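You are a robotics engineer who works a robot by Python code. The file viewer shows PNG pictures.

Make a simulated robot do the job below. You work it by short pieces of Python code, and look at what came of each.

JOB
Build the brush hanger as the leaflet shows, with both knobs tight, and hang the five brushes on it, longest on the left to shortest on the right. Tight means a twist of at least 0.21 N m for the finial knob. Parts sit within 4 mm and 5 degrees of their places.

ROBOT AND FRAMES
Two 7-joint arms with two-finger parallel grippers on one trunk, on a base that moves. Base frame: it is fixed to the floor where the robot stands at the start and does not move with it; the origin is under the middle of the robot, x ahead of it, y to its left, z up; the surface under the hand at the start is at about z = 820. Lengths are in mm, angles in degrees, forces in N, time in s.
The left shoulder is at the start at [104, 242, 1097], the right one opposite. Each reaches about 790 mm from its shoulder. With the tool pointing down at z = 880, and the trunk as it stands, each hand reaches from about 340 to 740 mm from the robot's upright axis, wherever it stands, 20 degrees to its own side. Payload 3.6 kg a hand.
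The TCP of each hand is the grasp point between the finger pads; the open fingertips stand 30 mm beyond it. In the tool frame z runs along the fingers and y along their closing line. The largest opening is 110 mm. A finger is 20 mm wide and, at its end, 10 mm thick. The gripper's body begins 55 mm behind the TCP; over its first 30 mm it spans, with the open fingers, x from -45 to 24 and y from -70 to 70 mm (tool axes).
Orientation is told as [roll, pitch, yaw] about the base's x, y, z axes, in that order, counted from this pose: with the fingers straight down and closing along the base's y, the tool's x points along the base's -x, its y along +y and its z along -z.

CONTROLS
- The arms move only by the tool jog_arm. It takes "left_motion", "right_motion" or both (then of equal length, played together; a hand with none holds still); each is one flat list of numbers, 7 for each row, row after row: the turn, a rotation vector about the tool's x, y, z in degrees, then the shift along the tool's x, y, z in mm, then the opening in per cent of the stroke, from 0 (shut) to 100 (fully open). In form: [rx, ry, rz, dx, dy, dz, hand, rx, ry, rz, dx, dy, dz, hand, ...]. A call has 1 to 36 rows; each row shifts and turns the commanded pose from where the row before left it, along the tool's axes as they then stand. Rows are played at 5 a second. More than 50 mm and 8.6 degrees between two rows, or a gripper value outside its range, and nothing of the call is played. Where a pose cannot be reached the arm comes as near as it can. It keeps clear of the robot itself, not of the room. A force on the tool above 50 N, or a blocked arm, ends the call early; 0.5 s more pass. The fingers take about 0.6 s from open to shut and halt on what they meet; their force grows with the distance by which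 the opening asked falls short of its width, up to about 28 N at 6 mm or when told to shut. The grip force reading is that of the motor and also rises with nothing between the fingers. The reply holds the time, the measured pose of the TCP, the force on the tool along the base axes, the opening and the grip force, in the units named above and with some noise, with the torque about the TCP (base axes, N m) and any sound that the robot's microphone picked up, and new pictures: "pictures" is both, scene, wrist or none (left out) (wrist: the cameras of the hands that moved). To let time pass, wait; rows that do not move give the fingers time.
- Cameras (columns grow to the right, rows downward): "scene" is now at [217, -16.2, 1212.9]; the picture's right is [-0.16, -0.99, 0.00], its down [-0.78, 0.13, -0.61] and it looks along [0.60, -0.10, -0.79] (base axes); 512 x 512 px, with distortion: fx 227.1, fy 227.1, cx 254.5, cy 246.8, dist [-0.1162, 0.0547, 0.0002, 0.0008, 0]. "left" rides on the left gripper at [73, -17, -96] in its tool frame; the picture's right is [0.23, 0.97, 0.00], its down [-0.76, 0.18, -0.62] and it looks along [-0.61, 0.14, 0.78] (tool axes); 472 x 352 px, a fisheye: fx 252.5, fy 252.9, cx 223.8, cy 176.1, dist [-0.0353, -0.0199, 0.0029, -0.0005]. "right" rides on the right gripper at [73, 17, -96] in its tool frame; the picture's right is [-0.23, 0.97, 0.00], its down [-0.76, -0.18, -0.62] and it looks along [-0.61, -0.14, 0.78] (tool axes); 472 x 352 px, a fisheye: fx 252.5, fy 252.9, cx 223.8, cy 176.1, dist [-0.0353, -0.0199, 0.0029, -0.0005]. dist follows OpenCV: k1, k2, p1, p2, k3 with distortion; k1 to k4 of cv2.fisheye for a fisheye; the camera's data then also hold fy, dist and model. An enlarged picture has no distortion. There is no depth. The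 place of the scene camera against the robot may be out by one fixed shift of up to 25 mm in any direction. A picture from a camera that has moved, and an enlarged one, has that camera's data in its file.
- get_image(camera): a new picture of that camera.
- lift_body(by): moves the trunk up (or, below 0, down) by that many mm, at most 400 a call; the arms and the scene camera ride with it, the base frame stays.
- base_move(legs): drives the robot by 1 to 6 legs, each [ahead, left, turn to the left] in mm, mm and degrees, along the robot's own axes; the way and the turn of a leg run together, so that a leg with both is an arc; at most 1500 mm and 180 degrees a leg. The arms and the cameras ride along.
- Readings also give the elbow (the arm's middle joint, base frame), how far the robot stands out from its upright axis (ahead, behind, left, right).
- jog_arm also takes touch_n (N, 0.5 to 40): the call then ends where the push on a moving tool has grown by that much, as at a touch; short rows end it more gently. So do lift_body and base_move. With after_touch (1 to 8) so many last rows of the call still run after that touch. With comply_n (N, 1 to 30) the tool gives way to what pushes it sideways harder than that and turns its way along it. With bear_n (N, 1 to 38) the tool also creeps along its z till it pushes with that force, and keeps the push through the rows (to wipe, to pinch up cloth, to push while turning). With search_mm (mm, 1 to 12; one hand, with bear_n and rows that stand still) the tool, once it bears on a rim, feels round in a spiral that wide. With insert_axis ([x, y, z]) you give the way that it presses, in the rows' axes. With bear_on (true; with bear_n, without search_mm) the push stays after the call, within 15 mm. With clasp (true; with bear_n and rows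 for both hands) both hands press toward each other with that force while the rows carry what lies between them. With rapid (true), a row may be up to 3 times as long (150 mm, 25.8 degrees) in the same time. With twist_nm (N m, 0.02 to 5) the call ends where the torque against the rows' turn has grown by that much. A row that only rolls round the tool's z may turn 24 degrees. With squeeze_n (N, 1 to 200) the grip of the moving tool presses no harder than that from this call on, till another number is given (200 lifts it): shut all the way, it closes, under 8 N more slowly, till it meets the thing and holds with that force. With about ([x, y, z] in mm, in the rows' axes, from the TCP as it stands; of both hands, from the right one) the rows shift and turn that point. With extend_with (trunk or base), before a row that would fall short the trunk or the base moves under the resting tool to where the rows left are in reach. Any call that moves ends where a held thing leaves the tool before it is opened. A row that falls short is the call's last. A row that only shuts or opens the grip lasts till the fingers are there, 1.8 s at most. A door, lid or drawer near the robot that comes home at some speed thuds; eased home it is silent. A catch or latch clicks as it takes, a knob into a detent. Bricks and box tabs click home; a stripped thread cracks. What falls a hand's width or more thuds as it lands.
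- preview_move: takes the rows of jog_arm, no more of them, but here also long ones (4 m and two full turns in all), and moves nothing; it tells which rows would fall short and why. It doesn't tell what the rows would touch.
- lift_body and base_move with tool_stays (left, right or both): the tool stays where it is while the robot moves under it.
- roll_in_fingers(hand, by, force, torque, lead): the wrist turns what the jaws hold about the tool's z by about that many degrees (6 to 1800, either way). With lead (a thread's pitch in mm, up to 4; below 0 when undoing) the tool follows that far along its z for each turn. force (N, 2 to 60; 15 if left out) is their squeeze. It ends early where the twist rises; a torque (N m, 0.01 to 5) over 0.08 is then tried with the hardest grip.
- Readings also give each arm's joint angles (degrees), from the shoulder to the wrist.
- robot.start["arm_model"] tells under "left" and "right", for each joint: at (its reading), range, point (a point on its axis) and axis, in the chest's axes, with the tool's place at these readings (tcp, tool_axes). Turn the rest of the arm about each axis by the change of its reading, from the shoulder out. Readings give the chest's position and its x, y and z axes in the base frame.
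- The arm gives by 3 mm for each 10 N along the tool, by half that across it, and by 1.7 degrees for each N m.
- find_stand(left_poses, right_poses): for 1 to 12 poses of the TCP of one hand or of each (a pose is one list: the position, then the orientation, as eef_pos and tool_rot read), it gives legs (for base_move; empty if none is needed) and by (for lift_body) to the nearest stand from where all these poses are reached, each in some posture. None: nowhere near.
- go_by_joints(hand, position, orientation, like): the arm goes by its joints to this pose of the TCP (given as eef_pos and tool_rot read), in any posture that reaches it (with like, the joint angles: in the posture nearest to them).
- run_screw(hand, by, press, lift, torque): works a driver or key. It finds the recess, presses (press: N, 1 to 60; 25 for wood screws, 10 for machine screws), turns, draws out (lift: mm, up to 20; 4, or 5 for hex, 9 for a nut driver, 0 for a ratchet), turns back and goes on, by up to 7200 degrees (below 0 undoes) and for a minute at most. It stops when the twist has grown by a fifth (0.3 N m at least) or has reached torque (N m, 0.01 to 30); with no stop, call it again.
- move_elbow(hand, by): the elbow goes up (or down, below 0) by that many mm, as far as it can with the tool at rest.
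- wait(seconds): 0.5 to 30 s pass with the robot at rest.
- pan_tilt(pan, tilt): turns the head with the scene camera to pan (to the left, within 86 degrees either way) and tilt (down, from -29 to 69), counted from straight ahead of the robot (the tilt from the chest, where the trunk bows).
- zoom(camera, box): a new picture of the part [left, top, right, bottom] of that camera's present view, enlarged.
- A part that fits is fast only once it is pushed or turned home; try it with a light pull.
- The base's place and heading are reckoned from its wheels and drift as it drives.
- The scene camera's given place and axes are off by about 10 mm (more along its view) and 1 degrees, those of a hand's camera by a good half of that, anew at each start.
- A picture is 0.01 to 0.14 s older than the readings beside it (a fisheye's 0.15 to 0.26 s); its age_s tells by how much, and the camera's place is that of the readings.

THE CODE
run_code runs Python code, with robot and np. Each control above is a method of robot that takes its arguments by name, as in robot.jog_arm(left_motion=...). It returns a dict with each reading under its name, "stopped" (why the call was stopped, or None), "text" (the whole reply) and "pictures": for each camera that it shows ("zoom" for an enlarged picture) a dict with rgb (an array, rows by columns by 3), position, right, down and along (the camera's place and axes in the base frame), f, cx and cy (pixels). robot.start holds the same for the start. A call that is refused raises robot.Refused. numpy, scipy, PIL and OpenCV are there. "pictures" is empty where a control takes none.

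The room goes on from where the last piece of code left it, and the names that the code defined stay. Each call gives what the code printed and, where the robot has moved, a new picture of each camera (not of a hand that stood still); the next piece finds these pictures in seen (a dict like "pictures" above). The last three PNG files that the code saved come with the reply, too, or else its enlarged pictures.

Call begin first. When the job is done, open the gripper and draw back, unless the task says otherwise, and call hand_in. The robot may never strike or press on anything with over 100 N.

Request:
begin()

```text
The code runs in /workdir/runs/start0.
time: 0.0
left_eef_pos: [341.6, 72.9, 1104.1]
left_tool_rot: [-0.1, 0.0, 0.2]
left_contact_force: [-0.4, 0.3, -0.1]
left_moment: [-0.03, 0.03, -0.01]
left_opening: 109.8
left_grip_force: 0.0
left_joint angles: [141.9, 27.9, -88.5, 120.0, 163.9, -108.9, 127.6]
left_elbow: [332.6, 360.9, 1276.1]
right_eef_pos: [370.1, -179.6, 1119.0]
right_tool_rot: [0.0, 0.1, 0.0]
right_contact_force: [0.4, 0.0, 0.1]
right_moment: [0.02, 0.0, 0.01]
right_opening: 109.7
right_grip_force: 0.1
right_joint angles: [134.1, 46.2, -80.6, 121.0, -102.8, 131.7, -146.9]
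right_elbow: [306.8, -448.5, 1223.5]
trunk travel left (down, up): [-215.0, 548.0]
robot x, y, heading: [1.8, 0.1, 0.2]
stands out: [428.0, 270.0, 419.0, 513.0]
chest position: [83.9, -0.2, 1100.6]
chest axes: [[0.972, 0.0, -0.235], [0.0, 1.0, 0.0001], [0.235, -0.0001, 0.972]]
head pan, tilt: [-9.4, 52.6]
at 0 s; pictures: scene, right, left
```

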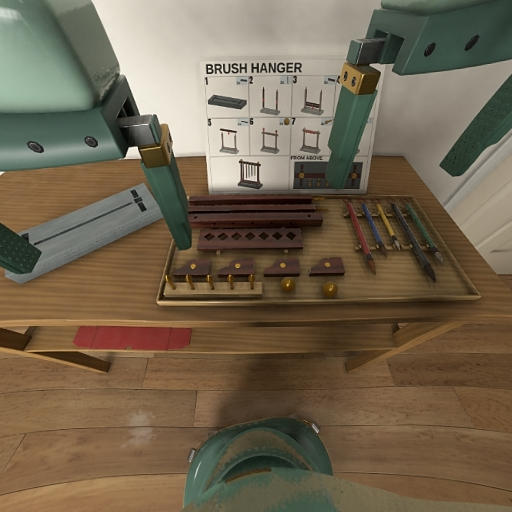

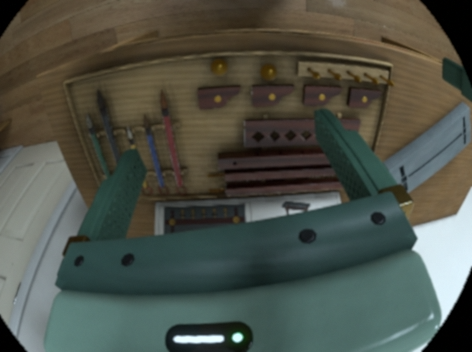

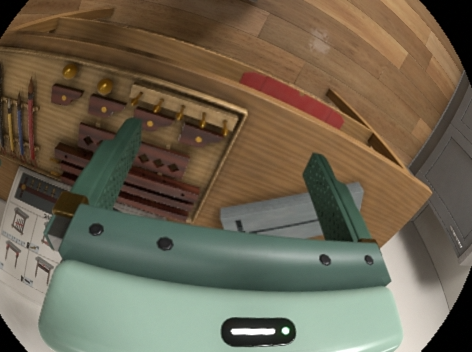

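```python
from PIL import Image
import cv2
def save(p,name):
    Image.fromarray(p['rgb']).save(name)
r=robot.zoom(camera='scene',box=[195,50,385,200]); 
p=r['pictures']['zoom']; print({k:(v if k!='rgb' else v.shape) for k,v in p.items()})
save(p,'z1.png')
r=robot.zoom(camera='scene',box=[150,180,350,320]); save(r['pictures']['zoom'],'z2.png')
r=robot.zoom(camera='scene',box=[0,160,180,300]); save(r['pictures']['zoom'],'z3.png')
print(robot.start.keys())
print(robot.start['arm_model'])
```

```text
{'position': array([ 217. ,  -16.2, 1212.9]), 'right': array([-0.1629, -0.9866,  0.    ]), 'down': array([-0.7837,  0.1293, -0.6075]), 'along': array([ 0.5994, -0.099 , -0.7943]), 'f': 575.4, 'cx': 160.9, 'cy': 581.4, 'age_s': 0.016, 'rgb': (512, 512, 3)}
dict_keys(['stopped', 'text', 'time', 'left_eef_pos', 'left_tool_rot', 'left_contact_force', 'left_moment', 'left_opening', 'left_grip_force', 'left_joint angles', 'left_elbow', 'right_eef_pos', 'right_tool_rot', 'right_contact_force', 'right_moment', 'right_opening', 'right_grip_force', 'right_joint angles', 'right_elbow', 'trunk travel left (down, up)', 'robot x, y, heading', 'stands out', 'chest position', 'chest axes', 'head pan, tilt', 'pictures', 'arm_model'])
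{'left': {'at': [141.86, 27.95, -88.5, 120.05, 163.86, -108.88, 127.56], 'range': [[-66.0, 170.0], [-23.0, 147.0], [-147.0, 147.0], [2.0, 144.0], [-164.0, 164.0], [-164.0, 164.0], [-172.0, 172.0]], 'point': [[19.3, 173.7, 0.1], [19.3, 241.8, 0.1], [70.4, 285.6, 65.2], [197.3, 362.3, 228.2], [211.2, 269.1, 250.0], [203.3, 73.5, 247.1], [216.3, 73.3, 193.6]], 'axis': [[0.0, -1.0, 0.0001], [-0.7868, 0.0, 0.6172], [-0.5452, -0.4687, -0.695], [0.7941, -0.0231, -0.6074], [0.0405, 0.9991, 0.0149], [-0.7862, 0.5277, 0.3215], [-0.2371, 0.0026, 0.9715]], 'slides': [False, False, False, False, False, False, False], 'tcp': [248.3, 73.0, 62.5], 'tool_axes': [[-0.9715, -0.0021, -0.2371], [-0.0015, 1.0, -0.003], [0.2371, -0.0026, -0.9715]]}, 'right': {'at': [134.07, 46.18, -80.59, 121.03, -102.77, 131.74, -146.91], 'range': [[-66.0, 170.0], [-23.0, 147.0], [-147.0, 147.0], [2.0, 144.0], [-164.0, 164.0], [-164.0, 164.0], [-172.0, 172.0]], 'point': [[19.3, -173.6, 0.2], [19.3, -241.6, 0.2], [65.9, -309.2, 45.3], [186.0, -446.8, 168.4], [212.2, -366.4, 215.1], [228.7, -178.9, 269.3], [241.6, -178.9, 215.8]], 'axis': [[0.0, -1.0, 0.0001], [0.6959, 0.0, -0.7181], [0.4972, -0.7215, 0.4819], [-0.7713, -0.1131, 0.6264], [0.0842, 0.9573, 0.2766], [-0.343, 0.7252, -0.597], [0.2343, 0.0001, -0.9722]], 'slides': [False, False, False, False, False, False, False], 'tcp': [273.2, -178.9, 84.6], 'tool_axes': [[-0.9722, -0.0008, -0.2343], [-0.0008, 1.0, -0.0001], [0.2343, 0.0001, -0.9722]]}}
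at 0 s; pictures: z1.png, z2.png, z3.png
```

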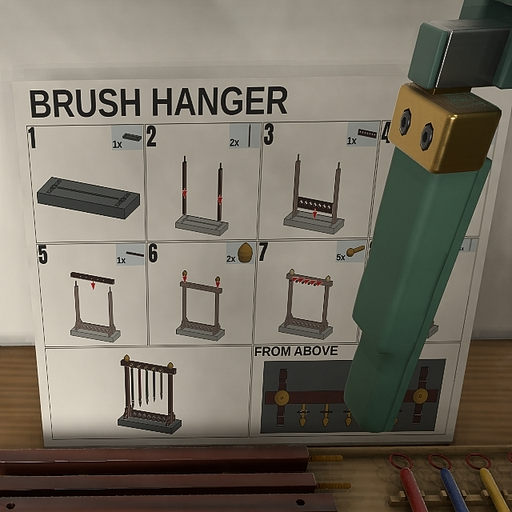

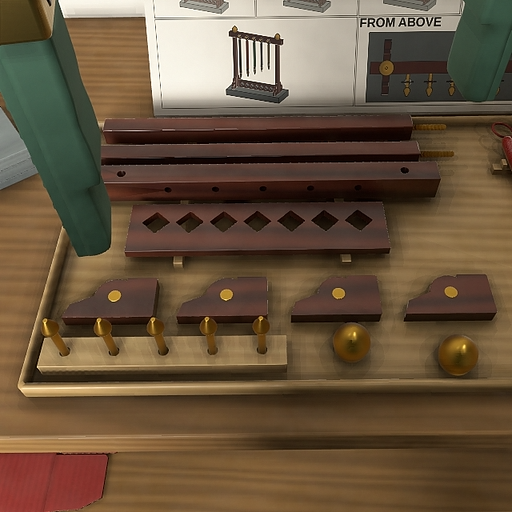

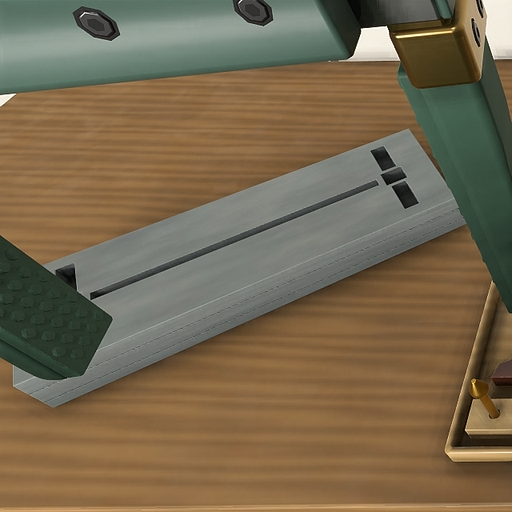

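```python
from scipy.spatial.transform import Rotation as Rot
import time, json
np.set_printoptions(precision=2,suppress=True,linewidth=150)
R0=np.diag([-1.,1,-1])
def rpy2R(r): return Rot.from_euler('xyz',r,degrees=True).as_matrix()@R0
def R2rpy(R): return Rot.from_matrix(R@R0.T).as_euler('xyz',degrees=True)
S={'last':robot.start}
GRIP={'left':100,'right':100}
def upd(r):
    if 'left_eef_pos' in r or 'right_eef_pos' in r:
        d=dict(S['last']); d.update(r); S['last']=d
    return r
def pose(h):
    r=S['last']; return np.array(r[h+'_eef_pos'],float), rpy2R(r[h+'_tool_rot'])
def st(h=None):
    r=S['last']
    for hh in ([h] if h else ['left','right']):
        print(hh,'pos',r[hh+'_eef_pos'],'rot',r[hh+'_tool_rot'],'F',r[hh+'_contact_force'],'M',r[hh+'_moment'],'open',r[hh+'_opening'],'gf',r[hh+'_grip_force'])
    if r.get('stopped'): print('STOPPED:',r['stopped'])
def mkrows(p0,Ra,p1,Rb,grip,step=40,astep=8,n=None):
    rv=Rot.from_matrix(Ra.T@Rb).as_rotvec()
    if n is None:
        n=int(max(1,np.ceil(np.linalg.norm(p1-p0)/step),np.ceil(np.degrees(np.linalg.norm(rv))/astep)))
    rows=[];R=Ra.copy()
    for i in range(n):
        d=R.T@((p1-p0)/n)
        rows.append(list(np.degrees(rv)/n)+list(d)+[grip])
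        R=R@Rot.from_rotvec(rv/n).as_matrix()
    return rows
def flat(rows): return [float(x) for r in rows for x in r]
r=upd(robot.wait(seconds=0.5)); print(r['text'])
pl,Rl=pose('left'); pr,Rr=pose('right')
rl=mkrows(pl,Rl,np.array([340,330,1130.]),rpy2R([0,0,0]),100,n=8)
rr=mkrows(pr,Rr,np.array([340,-400,1130.]),rpy2R([0,0,0]),100,n=8)
print(robot.preview_move(left_motion=flat(rl),right_motion=flat(rr))['text'])
r=upd(robot.jog_arm(left_motion=flat(rl),right_motion=flat(rr))); print(r['text'])
r=robot.zoom(camera='scene',box=[200,55,300,155]); save(r['pictures']['zoom'],'z1.png')
r=robot.zoom(camera='scene',box=[285,55,385,155]); save(r['pictures']['zoom'],'z2.png')
r=robot.zoom(camera='scene',box=[285,130,375,200]); save(r['pictures']['zoom'],'z3.png')
```

```text
time: 0.5
left_eef_pos: [341.6, 72.8, 1104.1]
left_tool_rot: [-0.1, 0.0, 0.2]
left_contact_force: [-0.2, 0.4, -0.2]
left_mean force: [-0.22, -0.1, -0.03]
left_moment: [-0.01, -0.02, 0.01]
left_opening: 109.8
left_grip_force: 0.1
left_joint angles: [141.8, 27.9, -88.5, 120.1, 163.9, -108.9, 127.6]
left_elbow: [332.6, 360.9, 1276.1]
right_eef_pos: [370.1, -179.6, 1119.0]
right_tool_rot: [0.0, 0.1, 0.0]
right_contact_force: [-0.1, 0.4, -0.1]
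right_mean force: [0.27, 0.25, -0.35]
right_moment: [0.01, 0.0, 0.02]
right_opening: 109.7
right_grip_force: 0.0
right_joint angles: [134.1, 46.2, -80.6, 121.0, -102.8, 131.7, -146.9]
right_elbow: [306.8, -448.5, 1223.5]
trunk travel left (down, up): [-215.0, 548.0]
robot x, y, heading: [1.8, 0.1, 0.2]
stands out: [428.0, 270.0, 419.0, 513.0]
chest position: [83.9, -0.2, 1100.6]
chest axes: [[0.972, 0.0, -0.235], [0.0, 1.0, 0.0001], [0.235, -0.0001, 0.972]]
head pan, tilt: [-9.4, 52.6]
left hand would fall short: row 1, 2, 3, 4, 5, 6, 7, 8 (row 1: joint 5 at its end (1 is at the shoulder); short by 22.0 mm and 0.0 degrees; another posture of the arm reaches the last pose; with extend_with the robot looks for a place from which the rows are in reach)
right hand would fall short: row 5, 6, 7, 8 (row 5: joint 1, 7 at its end (1 is at the shoulder); short by 14.0 mm and 0.0 degrees; another posture of the arm reaches the last pose; with extend_with the robot looks for a place from which the rows are in reach)
time: 1.9
left_eef_pos: [341.2, 83.3, 1103.6]
left_tool_rot: [-0.2, -0.5, 0.1]
left_contact_force: [0.0, -0.3, -0.3]
left_moment: [-0.01, 0.0, 0.01]
left_opening: 109.8
left_grip_force: 0.0
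left_joint angles: [143.2, 30.1, -89.8, 121.5, 163.8, -108.1, 125.8]
left_elbow: [323.0, 371.8, 1277.3]
left hand out of reach, approached as far as the arm can: row 1 (row 1: joint 5 at its end (1 is at the shoulder); short by 22.0 mm and 0.0 degrees)
right_eef_pos: [366.7, -206.8, 1121.1]
right_tool_rot: [0.0, 0.1, 0.1]
right_contact_force: [1.0, -0.3, 0.2]
right_moment: [-0.01, -0.01, -0.02]
right_opening: 109.7
right_grip_force: 0.1
right_joint angles: [136.0, 51.4, -82.1, 122.4, -103.4, 133.9, -152.1]
right_elbow: [285.0, -468.3, 1217.0]
left joints allow a turn about the tool's z of: [300.0, -50.0]
right joints allow a turn about the tool's z of: [340.0, -20.0]
trunk travel left (down, up): [-215.0, 548.0]
robot x, y, heading: [1.8, 0.1, 0.2]
stands out: [422.0, 270.0, 430.0, 533.0]
chest position: [83.8, -0.2, 1100.8]
chest axes: [[0.9721, 0.0, -0.2347], [0.0, 1.0, 0.0001], [0.2347, -0.0001, 0.9721]]
head pan, tilt: [-9.4, 52.6]
at 2 s; pictures: scene, right, left, z1.png, z2.png, z3.png
```

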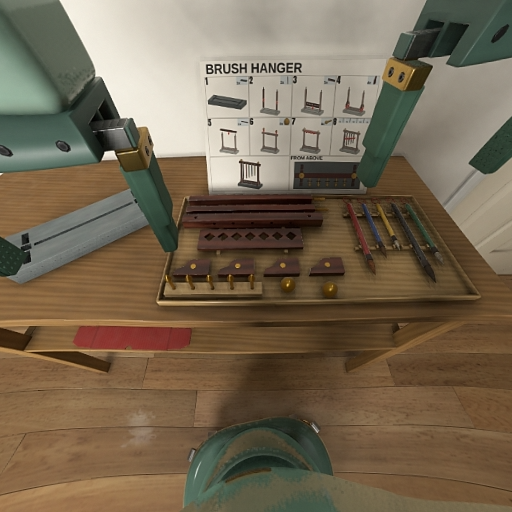

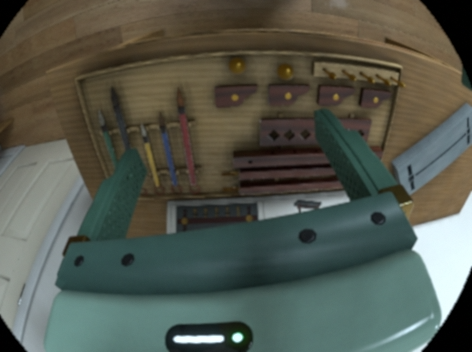

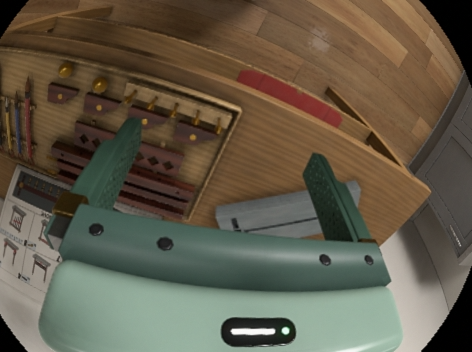

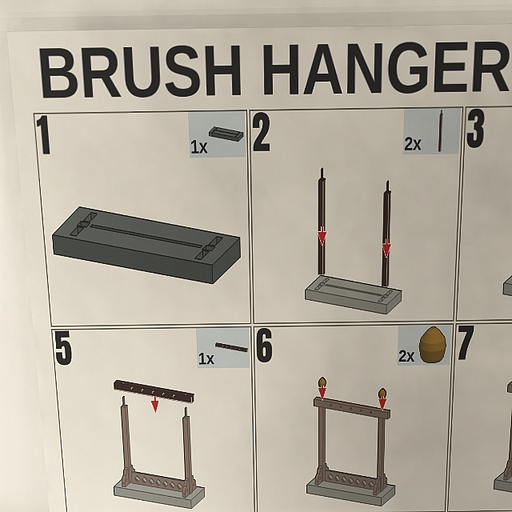

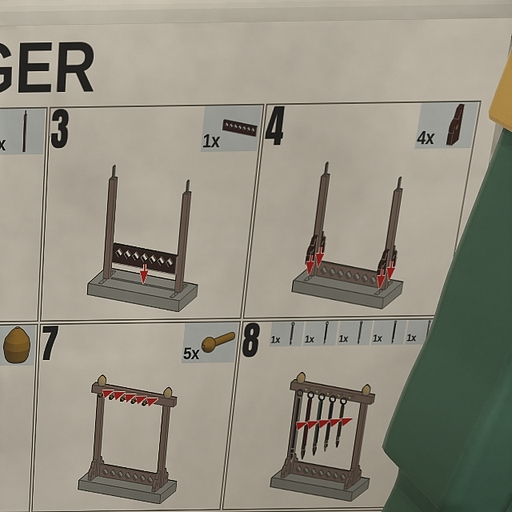

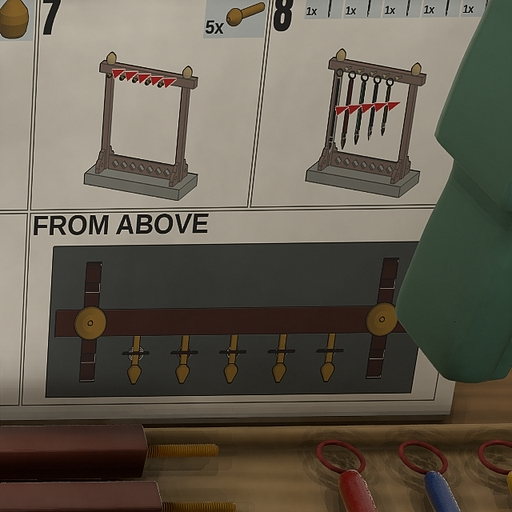

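```python
AM=robot.start['arm_model']
def chest(r=None):
    r=r or S['last']; return np.array(r['chest position'],float), np.array(r['chest axes'],float).T
def rotm(a,t):
    K=np.array([[0,-a[2],a[1]],[a[2],0,-a[0]],[-a[1],a[0],0]]);return np.eye(3)+np.sin(t)*K+(1-np.cos(t))*K@K
AMn={h:dict(at=np.array(AM[h]['at']),rng=np.array(AM[h]['range']),pt=np.array(AM[h]['point']),ax=np.array(AM[h]['axis'])/np.linalg.norm(AM[h]['axis'],axis=1)[:,None],tcp=np.array(AM[h]['tcp']),R=np.array(AM[h]['tool_axes']).T) for h in AM}
def fk(h,q,ch=None,full=False):
    m=AMn[h]; cp,cR=ch or chest()
    R=cR.copy(); t=cp.copy(); pts=[];axs=[]
    for i in range(7):
        pts.append(R@m['pt'][i]+t); axs.append(R@m['ax'][i])
        Ri=rotm(m['ax'][i],np.radians(q[i]-m['at'][i]))
        t=t+R@(m['pt'][i]-Ri@m['pt'][i]); R=R@Ri
    p=R@m['tcp']+t; Rt=R@m['R']
    if full: return p,Rt,np.array(pts),np.array(axs)
    return p,Rt
for h in ['left','right']:
    p,R,pts,axs=fk(h,S['last'][h+'_joint angles'],full=True); print(p,R2rpy(R)); print(pts)
    p,R,pts,axs=fk(h,np.zeros(7),ch=(np.zeros(3),np.eye(3)),full=True); print('zero',p,R,pts,axs,sep='\n')
r=robot.zoom(camera='scene',box=[230,150,275,195]); save(r['pictures']['zoom'],'z1.png')
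r=robot.zoom(camera='scene',box=[333,75,378,120]); save(r['pictures']['zoom'],'z2.png')
r=robot.zoom(camera='scene',box=[335,190,445,290]); save(r['pictures']['zoom'],'z3.png')
```

```text
[ 339.83   83.44 1102.92] [-0.23 -0.53  0.01]
[[ 102.58  173.5  1096.38]
 [ 102.58  241.6  1096.39]
 [ 165.01  288.47 1148.11]
 [ 321.67  372.84 1278.09]
 [ 342.13  279.93 1295.53]
 [ 338.12   84.21 1292.93]
 [ 338.57   83.93 1237.87]]
zero
[  19.67  241.67 -789.98]
[[-1.  0.  0.]
 [ 0.  1. -0.]
 [-0. -0. -1.]]
[[  19.3   173.7     0.1 ]
 [  19.3   241.8     0.09]
 [  19.32  241.68  -93.55]
 [  48.51  241.65 -311.96]
 [  19.41  241.68 -404.2 ]
 [  19.52  241.67 -599.98]
 [  19.62  241.65 -655.04]]
[[ 0.   -1.    0.  ]
 [ 1.   -0.    0.  ]
 [-0.    0.    1.  ]
 [-0.   -1.    0.  ]
 [-0.    0.    1.  ]
 [-0.   -0.87  0.5 ]
 [-0.    0.    1.  ]]
[ 365.08 -206.44 1120.47] [-0.01  0.11  0.1 ]
[[ 102.61 -173.8  1096.45]
 [ 102.61 -241.8  1096.44]
 [ 151.94 -315.02 1127.76]
 [ 283.73 -467.63 1216.38]
 [ 324.87 -390.61 1257.69]
 [ 365.45 -206.39 1310.46]
 [ 365.35 -206.41 1255.42]]
zero
[  19.7  -241.71 -789.73]
[[-1. -0.  0.]
 [-0.  1. -0.]
 [-0. -0. -1.]]
[[  19.3  -173.6     0.2 ]
 [  19.3  -241.6     0.21]
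 [  19.3  -241.63  -93.47]
 [  48.59 -241.71 -311.76]
 [  19.47 -241.67 -403.87]
 [  19.6  -241.69 -599.74]
 [  19.63 -241.69 -654.78]]
[[ 0.   -1.    0.  ]
 [-1.    0.   -0.  ]
 [ 0.   -0.   -1.  ]
 [ 0.   -1.    0.  ]
 [ 0.   -0.   -1.  ]
 [ 0.   -0.87 -0.5 ]
 [ 0.   -0.   -1.  ]]
at 2 s; pictures: z1.png, z2.png, z3.png
```

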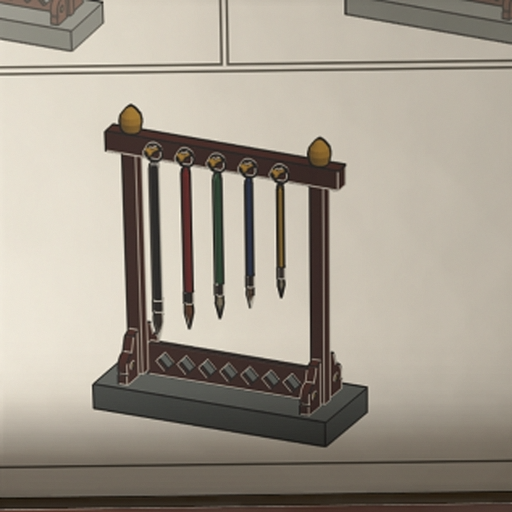

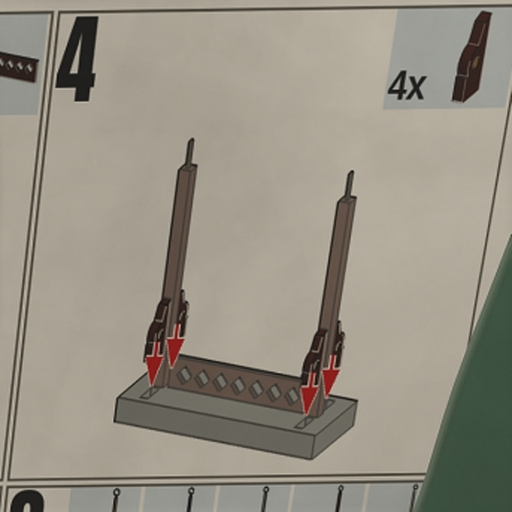

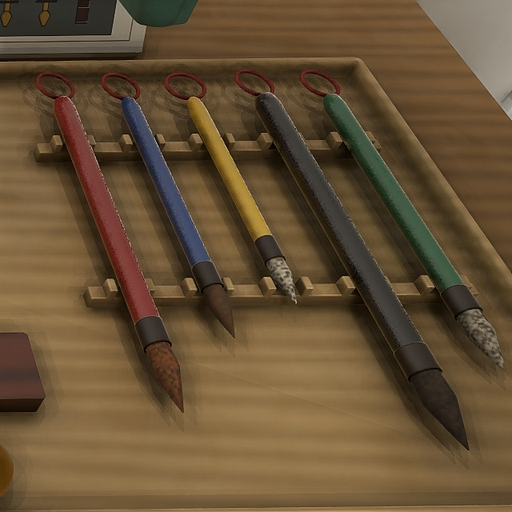

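```python
for k,p in seen.items(): print(k,{a:(v if a!='rgb' else v.shape) for a,v in p.items()})
def camR(p): return np.array([p['right'],p['down'],p['along']],float).T
def ray_cam(p,uv):
    uv=np.array(uv,float).reshape(-1,1,2)
    K=np.array([[p['f'],0,p['cx']],[0,p.get('fy',p['f']),p['cy']],[0,0,1.]])
    if 'dist' in p and p['dist'] is not None:
        D=np.array(p['dist'],float)
        if 'fish' in str(p.get('model')): n=cv2.fisheye.undistortPoints(uv,K,D)
        else: n=cv2.undistortPointsIter(uv,K,D,None,None,(3,100,1e-9))
    else: n=(uv-[p['cx'],p['cy']])/p['f']
    n=n.reshape(-1,2); d=np.c_[n,np.ones(len(n))]
    return d/np.linalg.norm(d,axis=1)[:,None]
def onz(p,uv,z):
    d=ray_cam(p,uv)@camR(p).T; o=np.array(p['position'],float)
    return o+d*((z-o[2])/d[:,2])[:,None]
p=robot.start['pictures']['scene']
pts=dict(table_front_L=(0,318),table_front_R=(510,320),table_back_R=(403,156),table_back_L=(0,172),trayFL=(157,303),trayFR=(481,298),trayBR=(412,194),trayBL=(187,195),baseA=(144,183),baseB=(6,277),leafL=(209,194),leafR=(367,192),knob1=(288,286),knob2=(330,290))
for k,v in pts.items(): print(k,onz(p,v,825))
```

```text
scene {'position': array([ 216.8,  -16.3, 1213.2]), 'right': array([-0.16, -0.99, -0.  ]), 'down': array([-0.78,  0.13, -0.61]), 'along': array([ 0.6 , -0.1 , -0.79]), 'f': 227.1, 'cx': 254.5, 'cy': 246.8, 'fy': 227.1, 'dist': array([-0.12,  0.05,  0.  ,  0.  ,  0.  ]), 'model': 'radial', 'age_s': 0.045, 'rgb': (512, 512, 3)}
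right {'position': array([ 294.2, -189.5, 1216.8]), 'right': array([0.23, 0.97, 0.  ]), 'down': array([ 0.76, -0.18,  0.62]), 'along': array([ 0.6 , -0.14, -0.78]), 'f': 252.5, 'cx': 223.8, 'cy': 176.1, 'fy': 252.9, 'dist': array([-0.04, -0.02,  0.  , -0.  ]), 'model': 'fisheye', 'age_s': 0.166, 'rgb': (352, 472, 3)}
left {'position': array([ 268.2,   67.5, 1197.6]), 'right': array([-0.23,  0.97, -0.01]), 'down': array([0.76, 0.18, 0.63]), 'along': array([ 0.61,  0.14, -0.78]), 'f': 252.5, 'cx': 223.8, 'cy': 176.1, 'fy': 252.9, 'dist': array([-0.04, -0.02,  0.  , -0.  ]), 'model': 'fisheye', 'age_s': 0.248, 'rgb': (352, 472, 3)}
table_front_L [[424.85 417.2  825.  ]]
table_front_R [[ 271.95 -489.77  825.  ]]
table_back_R [[ 806.42 -616.83  825.  ]]
table_back_L [[925.47 664.99 825.  ]]
trayFL [[409.98 134.85 825.  ]]
trayFR [[ 315.77 -475.6   825.  ]]
trayBR [[ 620.85 -526.28  825.  ]]
trayBL [[709.95  84.26 825.  ]]
baseA [[788.23 210.3  825.  ]]
baseB [[516.08 454.05 825.  ]]
leafL [[703.28  25.82 825.  ]]
leafR [[ 646.19 -399.53  825.  ]]
knob1 [[ 406.35 -112.28  825.  ]]
knob2 [[ 384.2  -189.42  825.  ]]
at 2 s; pictures: none, as the robot has not moved
```

```python
def ik(h,p,R,q0,ch=None,iters=60,center=0.0):
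    m=AMn[h]; q=np.array(q0,float); lo,hi=m['rng'].T
    for it in range(iters):
        pp,RR,pts,axs=fk(h,q,ch,True)
        e=np.r_[p-pp,200*Rot.from_matrix(R@RR.T).as_rotvec()]
        J=np.vstack([np.cross(axs,pp-pts).T,200*axs.T])
        Ji=J.T@np.linalg.inv(J@J.T+25*np.eye(6))
        dq=Ji@e
        if center and it<iters-15:
            u=(q-(lo+hi)/2)/((hi-lo)/2); g=-u**5
            N=np.eye(7)-np.linalg.pinv(J)@J
            dq=dq+N@g*center
        s=np.abs(dq).max()
        if s>0.3: dq*=0.3/s
        q=np.clip(q+np.degrees(dq),lo,hi)
        if not center and np.linalg.norm(e)<0.2: break
    pp,RR=fk(h,q,ch)
    err=np.linalg.norm(np.r_[p-pp,200*Rot.from_matrix(R@RR.T).as_rotvec()])
    return q,err
def margin(h,q):
    lo,hi=AMn[h]['rng'].T; return np.minimum(q-lo,hi-q).min()
def iks(h,p,R,ch=None,n=24,seed=0,show=True):
    rng=np.random.default_rng(seed); lo,hi=AMn[h]['rng'].T; out=[]
    for i in range(n):
        q,e=ik(h,np.array(p,float),R,lo+(hi-lo)*rng.uniform(.1,.9,7),ch,center=0.3)
        if e<1 and all(np.abs(q-o).max()>20 for o in out): out.append(q)
    out.sort(key=lambda q:-margin(h,q))
    if show:
        for q in out[:5]: print('  ',h,np.round(q),'m',round(margin(h,q)),'elbow',np.round(fk(h,q,ch,True)[2][3]))
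    return out
t=time.time()
for dz in [0,200,350]:
    ch=(chest()[0]+[0,0,dz],chest()[1])
    for yaw in [0,180]:
        print('dz',dz,'yaw',yaw); iks('right',[480,-150,850],rpy2R([0,0,yaw]),ch)
print(time.time()-t)
```

```text
dz 0 yaw 0
   right [ 112.   36. -111.  110.  116.  -87.   98.] m 34 elbow [ 369. -404. 1124.]
   right [ 111.   36. -110.  110. -115.   87. -133.] m 34 elbow [ 369. -405. 1122.]
dz 0 yaw 180
   right [  93.   39.  -88.  110.  115. -108.  -74.] m 34 elbow [ 361. -413. 1051.]
   right [ 104.   38. -101.  110. -122.   96.   43.] m 34 elbow [ 366. -411. 1093.]
   right [ 122.   32. -124.  110. -103.   74.   51.] m 23 elbow [ 372. -386. 1168.]
dz 200 yaw 0
   right [ 57.  30. -72.  90.  81. -99.  87.] m 53 elbow [ 304. -373. 1095.]
   right [  81.   30. -107.   90.   89.  -75.   89.] m 40 elbow [ 361. -374. 1179.]
   right [  31.    8.  -27.   90.   61. -128.   72.] m 31 elbow [ 220. -274. 1008.]
   right [  87.   28. -116.   90. -126.   67. -128.] m 31 elbow [ 375. -365. 1202.]
dz 200 yaw 180
   right [ 68.  32. -88.  90.  85. -88. -92.] m 54 elbow [ 332. -380. 1134.]
   right [  41.   22.  -47.   90.   73. -116.  -98.] m 45 elbow [ 259. -337. 1042.]
   right [  82.   30. -109.   90. -131.   73.   48.] m 33 elbow [ 364. -373. 1184.]
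   right [ 26.  -8.  -8.  90. 127. 130. -39.] m 15 elbow [ 197. -195. 1001.]
dz 350 yaw 0
   right [ 57.  16. -92.  53.  75. -63.  66.] m 39 elbow [ 315. -301. 1223.]
   right [  67.   14. -114.   53. -119.   52. -139.] m 33 elbow [ 343. -292. 1252.]
   right [ 33.   1. -25.  53.  34. -84.  45.] m 24 elbow [ 232. -237. 1161.]
dz 350 yaw 180
   right [  64.   15. -106.   53. -126.   56.   38.] m 38 elbow [ 333. -297. 1242.]
   right [  42.   12.  -55.   53.   54.  -78. -123.] m 35 elbow [ 264. -282. 1181.]
   right [ 31. -16.  11.  53. 137.  82. -23.] m 7 elbow [ 220. -163. 1167.]
4.028483152389526
at 2 s; pictures: none, as the robot has not moved
```

```python
r=upd(robot.lift_body(by=120)); print(r['text'])
for h,y in [('left',380),('right',-380)]:
    for yaw in [0,180]:
        print(h,yaw); iks(h,[400,y,1080],rpy2R([0,0,yaw]))
```

```text
time: 3.9
left_eef_pos: [342.3, 84.2, 1221.9]
left_tool_rot: [-0.1, -0.2, 0.1]
left_contact_force: [0.6, 0.7, -0.2]
left_moment: [0.02, 0.03, 0.01]
left_opening: 109.8
left_grip_force: 0.2
left_joint angles: [144.4, 27.9, -103.8, 114.3, 162.9, -100.5, 109.9]
left_elbow: [264.8, 365.2, 1426.2]
right_eef_pos: [366.8, -207.3, 1240.0]
right_tool_rot: [0.0, 0.2, 0.1]
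right_contact_force: [0.2, 0.1, -0.6]
right_moment: [0.0, 0.01, 0.0]
right_opening: 109.7
right_grip_force: 0.1
right_joint angles: [132.2, 49.0, -90.1, 114.7, -104.3, 130.5, -157.6]
right_elbow: [249.1, -456.7, 1347.0]
trunk travel left (down, up): [-335.0, 428.0]
robot x, y, heading: [1.9, 0.1, 0.2]
stands out: [423.0, 270.0, 427.0, 520.0]
chest position: [44.7, -1.1, 1217.8]
chest axes: [[0.9926, 0.0, -0.1211], [0.0, 1.0, 0.0], [0.1211, 0.0, 0.9926]]
head pan, tilt: [-9.4, 52.6]
left 0
   left [-20. 116.  23. 116. 135. -90.  61.] m 28 elbow [ 153.  517. 1334.]
   left [ 101.   77.  -84.  116.  137. -122.   81.] m 27 elbow [ 162.  538. 1225.]
   left [ -16.  121.   16.  116.  -91.   83. -171.] m 1 elbow [ 154.  504. 1360.]
   left [  79.   75.  -59.  116. -136.  132.  172.] m 0 elbow [ 167.  536. 1198.]
left 180
   left [-17. 119.  19. 116. -94.  86.   9.] m 28 elbow [ 154.  510. 1348.]
   left [ 105.   77.  -88.  116. -126.  120.   -2.] m 28 elbow [ 161.  538. 1230.]
   left [  95.   77.  -77.  116.  138. -124.  -97.] m 26 elbow [ 163.  538. 1219.]
   left [138. -23. 126. 116.  40.  72. -93.] m 0 elbow [ 300.  140. 1396.]
right 0
   right [-20. 116.  23. 116. 135. -89.  61.] m 28 elbow [ 154. -518. 1335.]
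   right [ 101.   77.  -84.  116.  137. -122.   82.] m 27 elbow [ 163. -540. 1225.]
   right [ -16.  121.   16.  116.  -91.   82. -171.] m 1 elbow [ 155. -505. 1360.]
   right [  79.   75.  -59.  116. -136.  132.  172.] m 0 elbow [ 168. -538. 1197.]
right 180
   right [-18. 119.  19. 116. -94.  86.   9.] m 28 elbow [ 154. -512. 1349.]
   right [ 105.   77.  -89.  116. -125.  120.   -1.] m 28 elbow [ 162. -540. 1230.]
   right [  96.   77.  -78.  116.  138. -124.  -97.] m 26 elbow [ 164. -540. 1219.]
   right [138. -23. 127. 116.  40.  71. -92.] m 0 elbow [ 298. -142. 1398.]
at 4 s; pictures: scene, right, left
```

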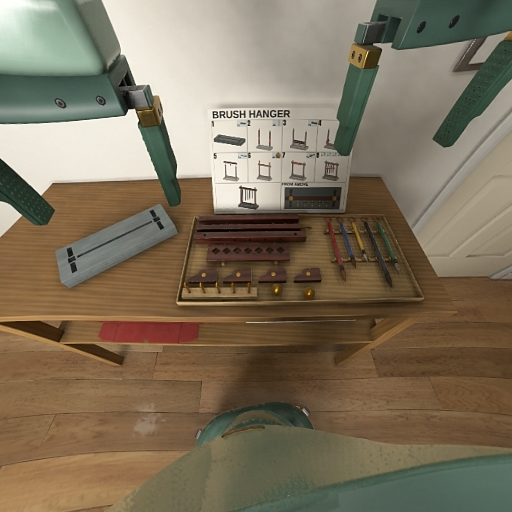

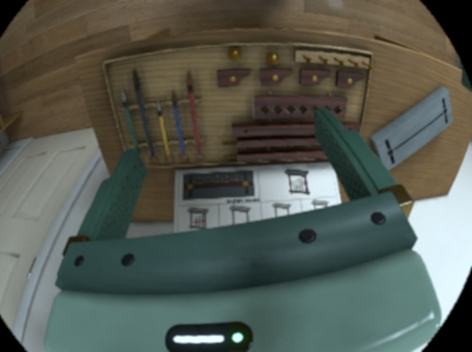

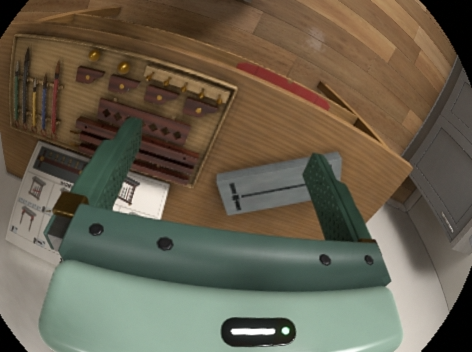

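```python
print('L');a=iks('left',[500,330,1060],rpy2R([0,0,0]))
print('R');b=iks('right',[480,-300,1060],rpy2R([0,0,0]))
r=upd(robot.go_by_joints(hand='left',position=[500,330,1060],orientation=[0,0,0],like=[95,55,-85,105,115,-105,85])); print(r['text'])
r=upd(robot.go_by_joints(hand='right',position=[480,-300,1060],orientation=[0,0,0],like=[95,55,-85,105,115,-105,85])); print(r['text'])
```

```text
L
   left [ 104.   57.  -93.   96.  131. -112.   75.] m 33 elbow [ 257.  487. 1237.]
   left [-47. 131.  44.  96. 137. -85.  58.] m 16 elbow [ 255.  462. 1329.]
R
   right [ 104.   56.  -93.  102.  131. -112.   83.] m 33 elbow [ 259. -487. 1239.]
   right [-45. 132.  44. 102. 136. -83.  65.] m 15 elbow [ 255. -460. 1337.]
   right [ 118.   55. -112.  102. -110.  100. -166.] m 6 elbow [ 257. -482. 1279.]
time: 5.8
left_eef_pos: [500.3, 329.8, 1059.9]
left_tool_rot: [0.0, -0.1, 0.1]
left_contact_force: [0.0, 0.0, 1.2]
left_moment: [0.01, 0.0, 0.03]
left_opening: 109.8
left_grip_force: 0.0
left_joint angles: [99.0, 56.9, -87.3, 95.6, 130.1, -115.7, 77.4]
left_elbow: [258.0, 485.4, 1227.4]
right_eef_pos: [366.6, -207.3, 1241.0]
right_tool_rot: [0.0, 0.1, 0.1]
right_contact_force: [0.2, 0.1, -0.9]
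right_moment: [0.04, 0.03, 0.01]
right_opening: 109.7
right_grip_force: 0.1
right_joint angles: [133.0, 49.0, -91.4, 114.8, -103.4, 129.3, -157.2]
right_elbow: [247.0, -457.7, 1352.2]
trunk travel left (down, up): [-335.0, 428.0]
robot x, y, heading: [1.9, 0.1, 0.2]
stands out: [552.0, 270.0, 554.0, 521.0]
chest position: [43.1, 0.2, 1221.7]
chest axes: [[0.9929, 0.0, -0.1189], [0.0, 1.0, 0.0002], [0.1189, -0.0002, 0.9929]]
head pan, tilt: [-9.4, 52.6]
time: 11.4
left_eef_pos: [501.2, 329.8, 1059.3]
left_tool_rot: [0.0, -0.1, 0.2]
left_contact_force: [0.4, -0.2, 0.8]
left_moment: [-0.02, 0.0, 0.04]
left_opening: 109.8
left_grip_force: 0.0
left_joint angles: [98.6, 56.8, -86.9, 95.5, 129.9, -115.9, 77.5]
left_elbow: [255.0, 488.1, 1223.1]
right_eef_pos: [478.8, -300.5, 1059.9]
right_tool_rot: [0.3, -0.1, 0.1]
right_contact_force: [-0.6, 0.2, 0.0]
right_moment: [0.01, -0.01, 0.0]
right_opening: 109.7
right_grip_force: 0.1
right_joint angles: [100.0, 56.8, -88.4, 102.5, 130.6, -114.6, 83.7]
right_elbow: [257.4, -487.6, 1232.6]
trunk travel left (down, up): [-335.0, 428.0]
robot x, y, heading: [1.8, 0.1, 0.2]
stands out: [553.0, 270.0, 554.0, 553.0]
chest position: [43.4, 0.5, 1221.9]
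chest axes: [[0.9929, 0.0, -0.1191], [0.0, 1.0, 0.0], [0.1191, 0.0, 0.9929]]
head pan, tilt: [-9.4, 52.6]
at 11 s; pictures: scene, right, left
```

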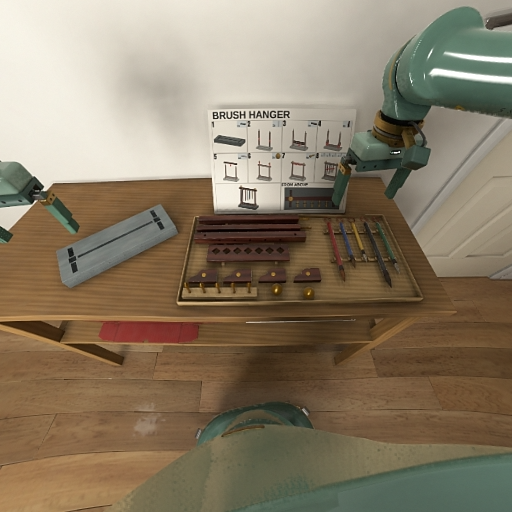

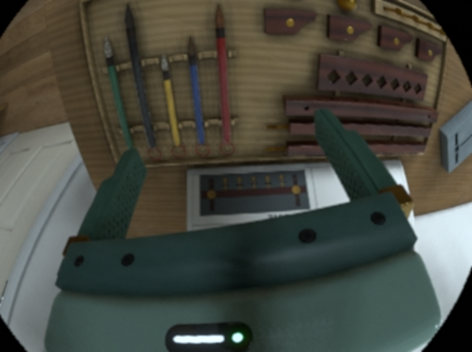

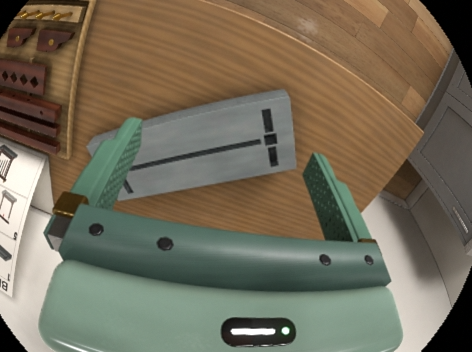

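```python
DB={}
def grab(name,cam,box=None,sv=True):
    r=robot.zoom(camera=cam,box=[float(b) for b in box]) if box is not None else robot.get_image(camera=cam)
    upd(r)
    p=dict(r['pictures']['zoom' if box is not None else cam]); p['cam']=cam
    p['keys']=list(r.keys())
    DB[name]=p
    if sv: save(p,name+'.png')
    return p,r
p,r=grab('t1','right',[240,0,420,140]); print(r['text']); print({k:(v if k!='rgb' else v.shape) for k,v in p.items()})
p,r=grab('t2','left',[210,80,320,190]); print({k:(v if k!='rgb' else v.shape) for k,v in p.items()})
p,r=grab('t3','left',None,False); print(r['text']); print({k:(v if k!='rgb' else v.shape) for k,v in p.items()})
p,r=grab('t3','scene',[50,185,185,300]);
```

```text
0.90 times; it has an f, cx and cy of its own
{'position': array([ 405.5, -283.7, 1155.2]), 'right': array([0.22, 0.97, 0.  ]), 'down': array([ 0.76, -0.18,  0.62]), 'along': array([ 0.61, -0.14, -0.78]), 'f': 227.0, 'cx': -15.0, 'cy': 486.6, 'age_s': 0.174, 'rgb': (472, 472, 3), 'cam': 'right', 'keys': ['stopped', 'text', '0.90 times; it has an f, cx and cy of its own', 'pictures']}
{'position': array([ 428.3,  311.7, 1154.4]), 'right': array([-0.23,  0.97, -0.  ]), 'down': array([0.76, 0.18, 0.62]), 'along': array([ 0.61,  0.14, -0.78]), 'f': 969.5, 'cx': 56.0, 'cy': 414.8, 'age_s': 0.222, 'rgb': (472, 472, 3), 'cam': 'left', 'keys': ['stopped', 'text', '3.84 times; it has an f, cx and cy of its own', 'pictures']}
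taken
{'position': array([ 428.3,  311.7, 1154.4]), 'right': array([-0.23,  0.97, -0.  ]), 'down': array([0.76, 0.18, 0.62]), 'along': array([ 0.61,  0.14, -0.78]), 'f': 252.5, 'cx': 223.8, 'cy': 176.1, 'fy': 252.9, 'dist': array([-0.04, -0.02,  0.  , -0.  ]), 'model': 'fisheye', 'age_s': 0.222, 'rgb': (352, 472, 3), 'cam': 'left', 'keys': ['stopped', 'text', 'taken', 'pictures']}
at 11 s; pictures: t1.png, t2.png, t3.png
```

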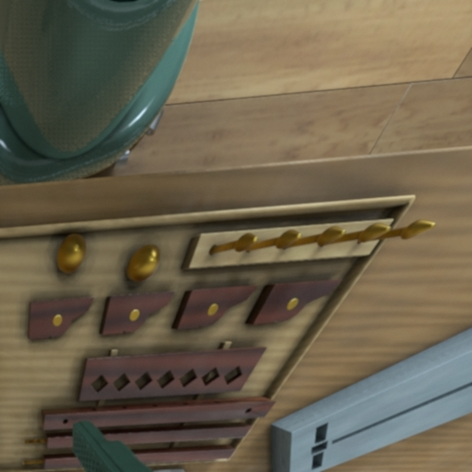

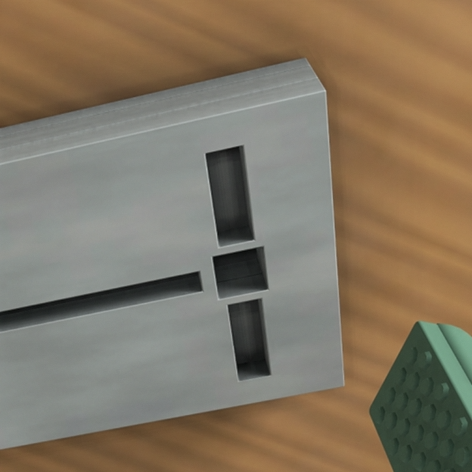

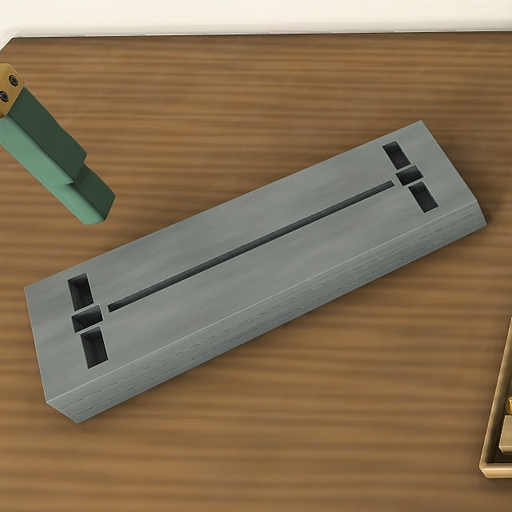

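```python
def tri(obs,verbose=False):
    A=np.zeros((3,3));b=np.zeros(3);L=[]
    for p,uv in obs:
        if isinstance(p,str): p=DB[p]
        o,Rc=campose(p); d=(ray_cam(p,uv)@Rc.T)[0]
        M=np.eye(3)-np.outer(d,d);A+=M;b+=M@o;L.append((M,o))
    x=np.linalg.solve(A,b)
    if verbose: print('res',[round(np.linalg.norm(M@(x-o)),2) for M,o in L])
    return x
CAL={'scene':np.zeros(6),'left':np.zeros(6),'right':np.zeros(6)}
def campose(p,cal=None):
    c=(cal or CAL)[p['cam']]
    Rn=camR(p); U,_,Vt=np.linalg.svd(Rn); Rn=U@Vt
    return np.array(p['position'],float)+Rn@c[:3], Rn@Rot.from_rotvec(np.radians(c[3:6])).as_matrix()
def onz(p,uv,z):
    if isinstance(p,str): p=DB[p]
    o,Rc=campose(p); d=ray_cam(p,uv)@Rc.T
    return o+d*((z-o[2])/d[:,2])[:,None]
print(tri([('t2',(326,91)),('t3',(46,402))],True))
print(tri([('t2',(344,386)),('t3',(24,289))],True))
print(tri([('t2',(306,59)),('t3',(78,423))],True))
print(onz('t3',[(46,402),(24,289),(421,121),(474,200)],850))
print(onz('t2',[(326,91),(344,386),(206,153),(243,146),(255,240),(219,246),(213,256),(263,247),(268,289),(218,298),(199,272),(202,291)],850))
```

```text
res [np.float64(9.45), np.float64(9.45)]
[513.11 429.77 839.51]
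res [np.float64(9.66), np.float64(9.66)]
[614.95 476.54 850.84]
res [np.float64(9.54), np.float64(9.54)]
[513.87 430.42 805.7 ]
[[498.   425.47 850.  ]
 [604.94 478.78 850.  ]
 [751.08 195.9  850.  ]
 [643.22 143.04 850.  ]]
[[517.79 420.62 850.  ]
 [625.49 474.18 850.  ]
 [546.23 390.26 850.  ]
 [541.13 401.33 850.  ]
 [572.91 417.43 850.  ]
 [578.07 405.91 850.  ]
 [582.35 405.15 850.  ]
 [574.88 421.16 850.  ]
 [590.69 429.12 850.  ]
 [598.51 412.66 850.  ]
 [589.7  402.39 850.  ]
 [597.02 405.99 850.  ]]
at 11 s; pictures: none, as the robot has not moved
```

```python
r=upd(robot.pan_tilt(pan=60,tilt=50)); save(r['pictures']['scene'],'a.png')
r=upd(robot.pan_tilt(pan=10,tilt=69)); save(r['pictures']['scene'],'b.png')
r=upd(robot.pan_tilt(pan=0,tilt=45)); print(r['text'])
```

```text
time: 16.1
left_eef_pos: [501.1, 329.8, 1059.4]
left_tool_rot: [0.0, -0.1, 0.2]
left_contact_force: [-1.2, 0.4, 0.3]
left_moment: [0.0, -0.02, 0.01]
left_opening: 109.8
left_grip_force: 0.0
left_joint angles: [98.6, 56.8, -86.9, 95.5, 129.9, -115.9, 77.5]
left_elbow: [257.0, 486.3, 1227.2]
right_eef_pos: [478.9, -300.5, 1059.9]
right_tool_rot: [0.3, -0.1, 0.2]
right_contact_force: [-0.3, -0.4, 0.4]
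right_moment: [-0.03, 0.02, 0.04]
right_opening: 109.7
right_grip_force: 0.1
right_joint angles: [100.0, 56.7, -88.4, 102.5, 130.6, -114.6, 83.6]
right_elbow: [257.4, -487.6, 1232.6]
trunk travel left (down, up): [-335.0, 428.0]
robot x, y, heading: [1.8, 0.1, 0.2]
stands out: [552.0, 270.0, 554.0, 553.0]
chest position: [43.3, 0.5, 1222.0]
chest axes: [[0.9929, 0.0, -0.119], [0.0, 1.0, 0.0], [0.119, 0.0, 0.9929]]
head pan, tilt: [0.1, 45.0]
at 16 s; pictures: scene, a.png, b.png
```

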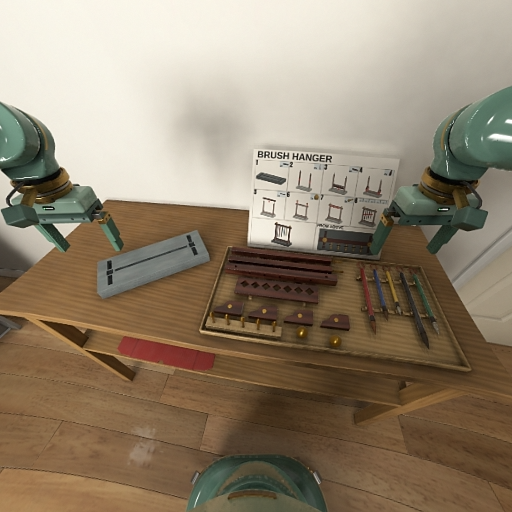

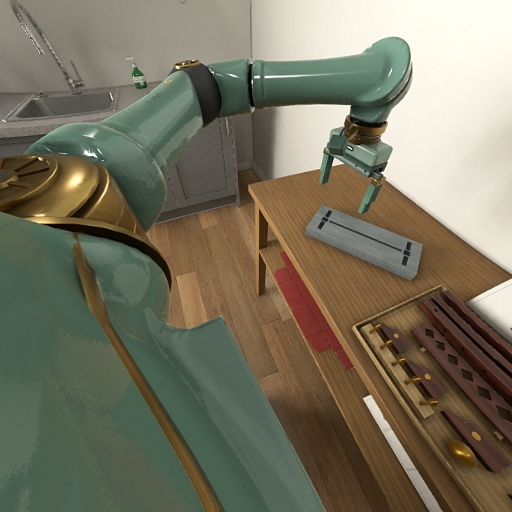

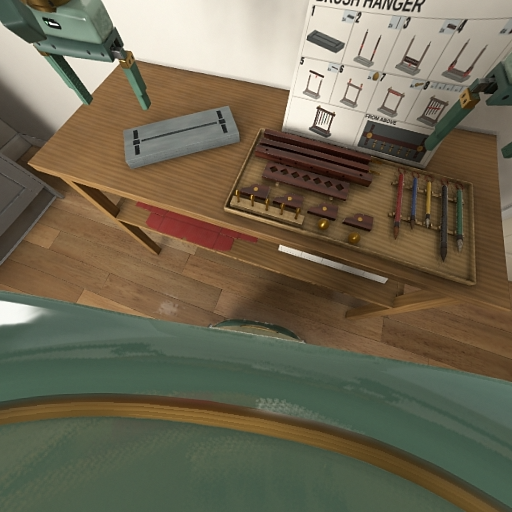

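```python
r=upd(robot.base_move(legs=[[40,130,0]])); print(r['text'])
```

```text
time: 17.9
left_eef_pos: [541.4, 459.7, 1060.1]
left_tool_rot: [0.0, -0.1, 0.1]
left_contact_force: [-0.1, -0.3, 0.1]
left_moment: [0.02, 0.01, -0.01]
left_opening: 109.8
left_grip_force: 0.2
left_joint angles: [98.6, 56.8, -86.9, 95.5, 129.9, -115.9, 77.5]
left_elbow: [296.6, 617.5, 1228.1]
right_eef_pos: [520.7, -170.6, 1060.3]
right_tool_rot: [0.3, -0.1, 0.1]
right_contact_force: [0.1, 0.0, -0.4]
right_moment: [-0.02, -0.01, 0.0]
right_opening: 109.7
right_grip_force: 0.0
right_joint angles: [100.0, 56.7, -88.4, 102.5, 130.6, -114.6, 83.6]
right_elbow: [297.6, -355.9, 1231.7]
trunk travel left (down, up): [-334.0, 429.0]
robot x, y, heading: [38.3, 129.0, 0.0]
stands out: [552.0, 311.0, 553.0, 554.0]
chest position: [83.5, 129.5, 1220.6]
chest axes: [[0.9929, -0.0004, -0.1189], [0.0005, 1.0, 0.0006], [0.1189, -0.0006, 0.9929]]
head pan, tilt: [0.1, 45.0]
at 18 s; pictures: scene, right, left
```

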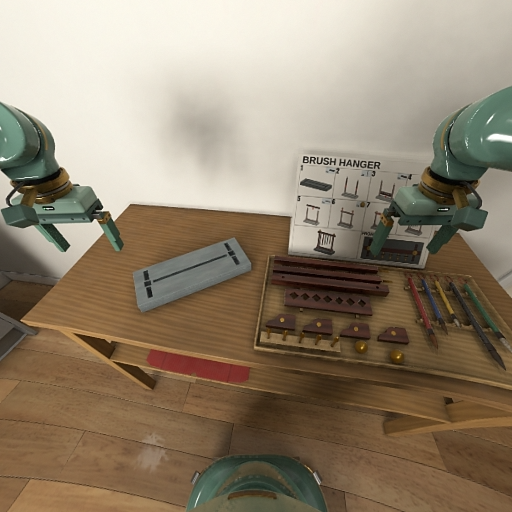

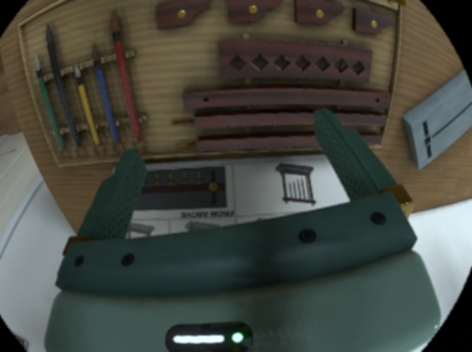

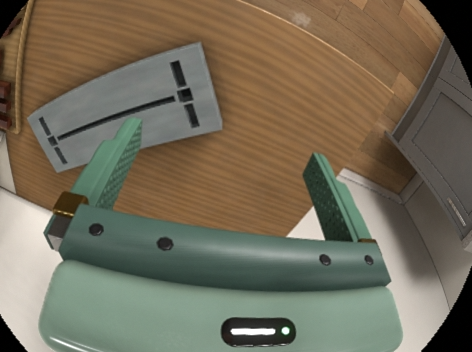

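```python
def short(t): return 'fall short' in t
def move(h,p=None,R=None,grip=None,step=35,astep=7,n=None,check=True,fix=0,quiet=False,**kw):
    p0,Ra=pose(h)
    p=p0 if p is None else np.array(p,float); R=Ra if R is None else R
    if grip is not None: GRIP[h]=grip
    rows=mkrows(p0,Ra,p,R,GRIP[h],step,astep,n)
    if check:
        t=robot.preview_move(**{h+'_motion':flat(rows[:36])})['text']
        if short(t): raise RuntimeError(t)
    for i in range(0,len(rows),36):
        r=upd(robot.jog_arm(**{h+'_motion':flat(rows[i:i+36])},**kw))
        if r['stopped'] or 'out of reach' in r['text']:
            print('!!',r['stopped'],[l for l in r['text'].split('\n') if 'reach' in l]); st(h); return r
    for k in range(fix):
        p0,Ra=pose(h)
        if np.linalg.norm(p0-p)<0.25 and np.degrees(Rot.from_matrix(Ra.T@R).magnitude())<0.15: break
        r=upd(robot.jog_arm(**{h+'_motion':flat(mkrows(p0,Ra,p,R,GRIP[h],n=1)+[[0]*6+[GRIP[h]]])}))
    if not quiet: st(h)
    return r
NOM={}
def proj(p,X,cal=None):
    if isinstance(p,str): p=DB[p]
    o,Rc=campose(p,cal); Y=(np.atleast_2d(np.array(X,float))-o)@Rc
    n=Y[:,:2]/Y[:,2:3]
    if p.get('dist') is not None:
        D=p['dist']; r=np.linalg.norm(n,axis=1)+1e-12
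        if 'fish' in p['model']:
            th=np.arctan2(np.linalg.norm(Y[:,:2],axis=1),Y[:,2]); td=th*(1+D[0]*th**2+D[1]*th**4+D[2]*th**6+D[3]*th**8)
            n=Y[:,:2]/(np.linalg.norm(Y[:,:2],axis=1)+1e-12)[:,None]*td[:,None]
        else: n=n*(1+D[0]*r**2+D[1]*r**4+D[4]*r**6)[:,None]
    return n*[p['f'],p.get('fy',p['f'])]+[p['cx'],p['cy']]
def look(name,cam,X,rad,sv=True,full=None):
    p=full or grab('_full',cam,None,False)[0]
    o,Rc=campose(p); uv=proj(p,X)[0]; d=np.linalg.norm(np.array(X)-o)
    H,W=p['rgb'].shape[:2]; hw=max(rad/d*p['f'],12)
    if not(0<uv[0]<W and 0<uv[1]<H): print(name,'out of view',uv); return None
    hw=min(hw,H/2-1)
    cx=np.clip(uv[0],hw,W-hw); cy=np.clip(uv[1],hw,H-hw)
    q,r=grab(name,cam,[cx-hw,cy-hw,cx+hw,cy+hw],sv)
    if cam!='scene': q['tool']=pose(cam)
    return q
def show(names,out='m.png',cols=2,scale=1):
    ims=[DB[n]['rgb'] if isinstance(n,str) else n for n in names]
    H=max(i.shape[0] for i in ims);W=max(i.shape[1] for i in ims);rows=(len(ims)+cols-1)//cols
    M=np.zeros((H*rows,W*min(cols,len(ims)),3),np.uint8)
    for k,i in enumerate(ims): M[(k//cols)*H:(k//cols)*H+i.shape[0],(k%cols)*W:(k%cols)*W+i.shape[1]]=i
    if scale!=1: M=cv2.resize(M,None,fx=scale,fy=scale,interpolation=cv2.INTER_CUBIC if scale>1 else cv2.INTER_AREA)
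    Image.fromarray(M).save(out)
move('right',[440,-60,980],rpy2R([0,0,-10]),fix=1)
p,_=grab('f1','right',None,False)
p,_=grab('s1','scene',[250,290,420,370])
```

```text
right pos [441.7, -58.9, 979.9] rot [0.3, -0.2, -9.8] F [0.7, 1.0, -0.2] M [0.0, -0.03, -0.01] open 109.7 gf 0.0
at 21 s; pictures: scene, right, s1.png
```

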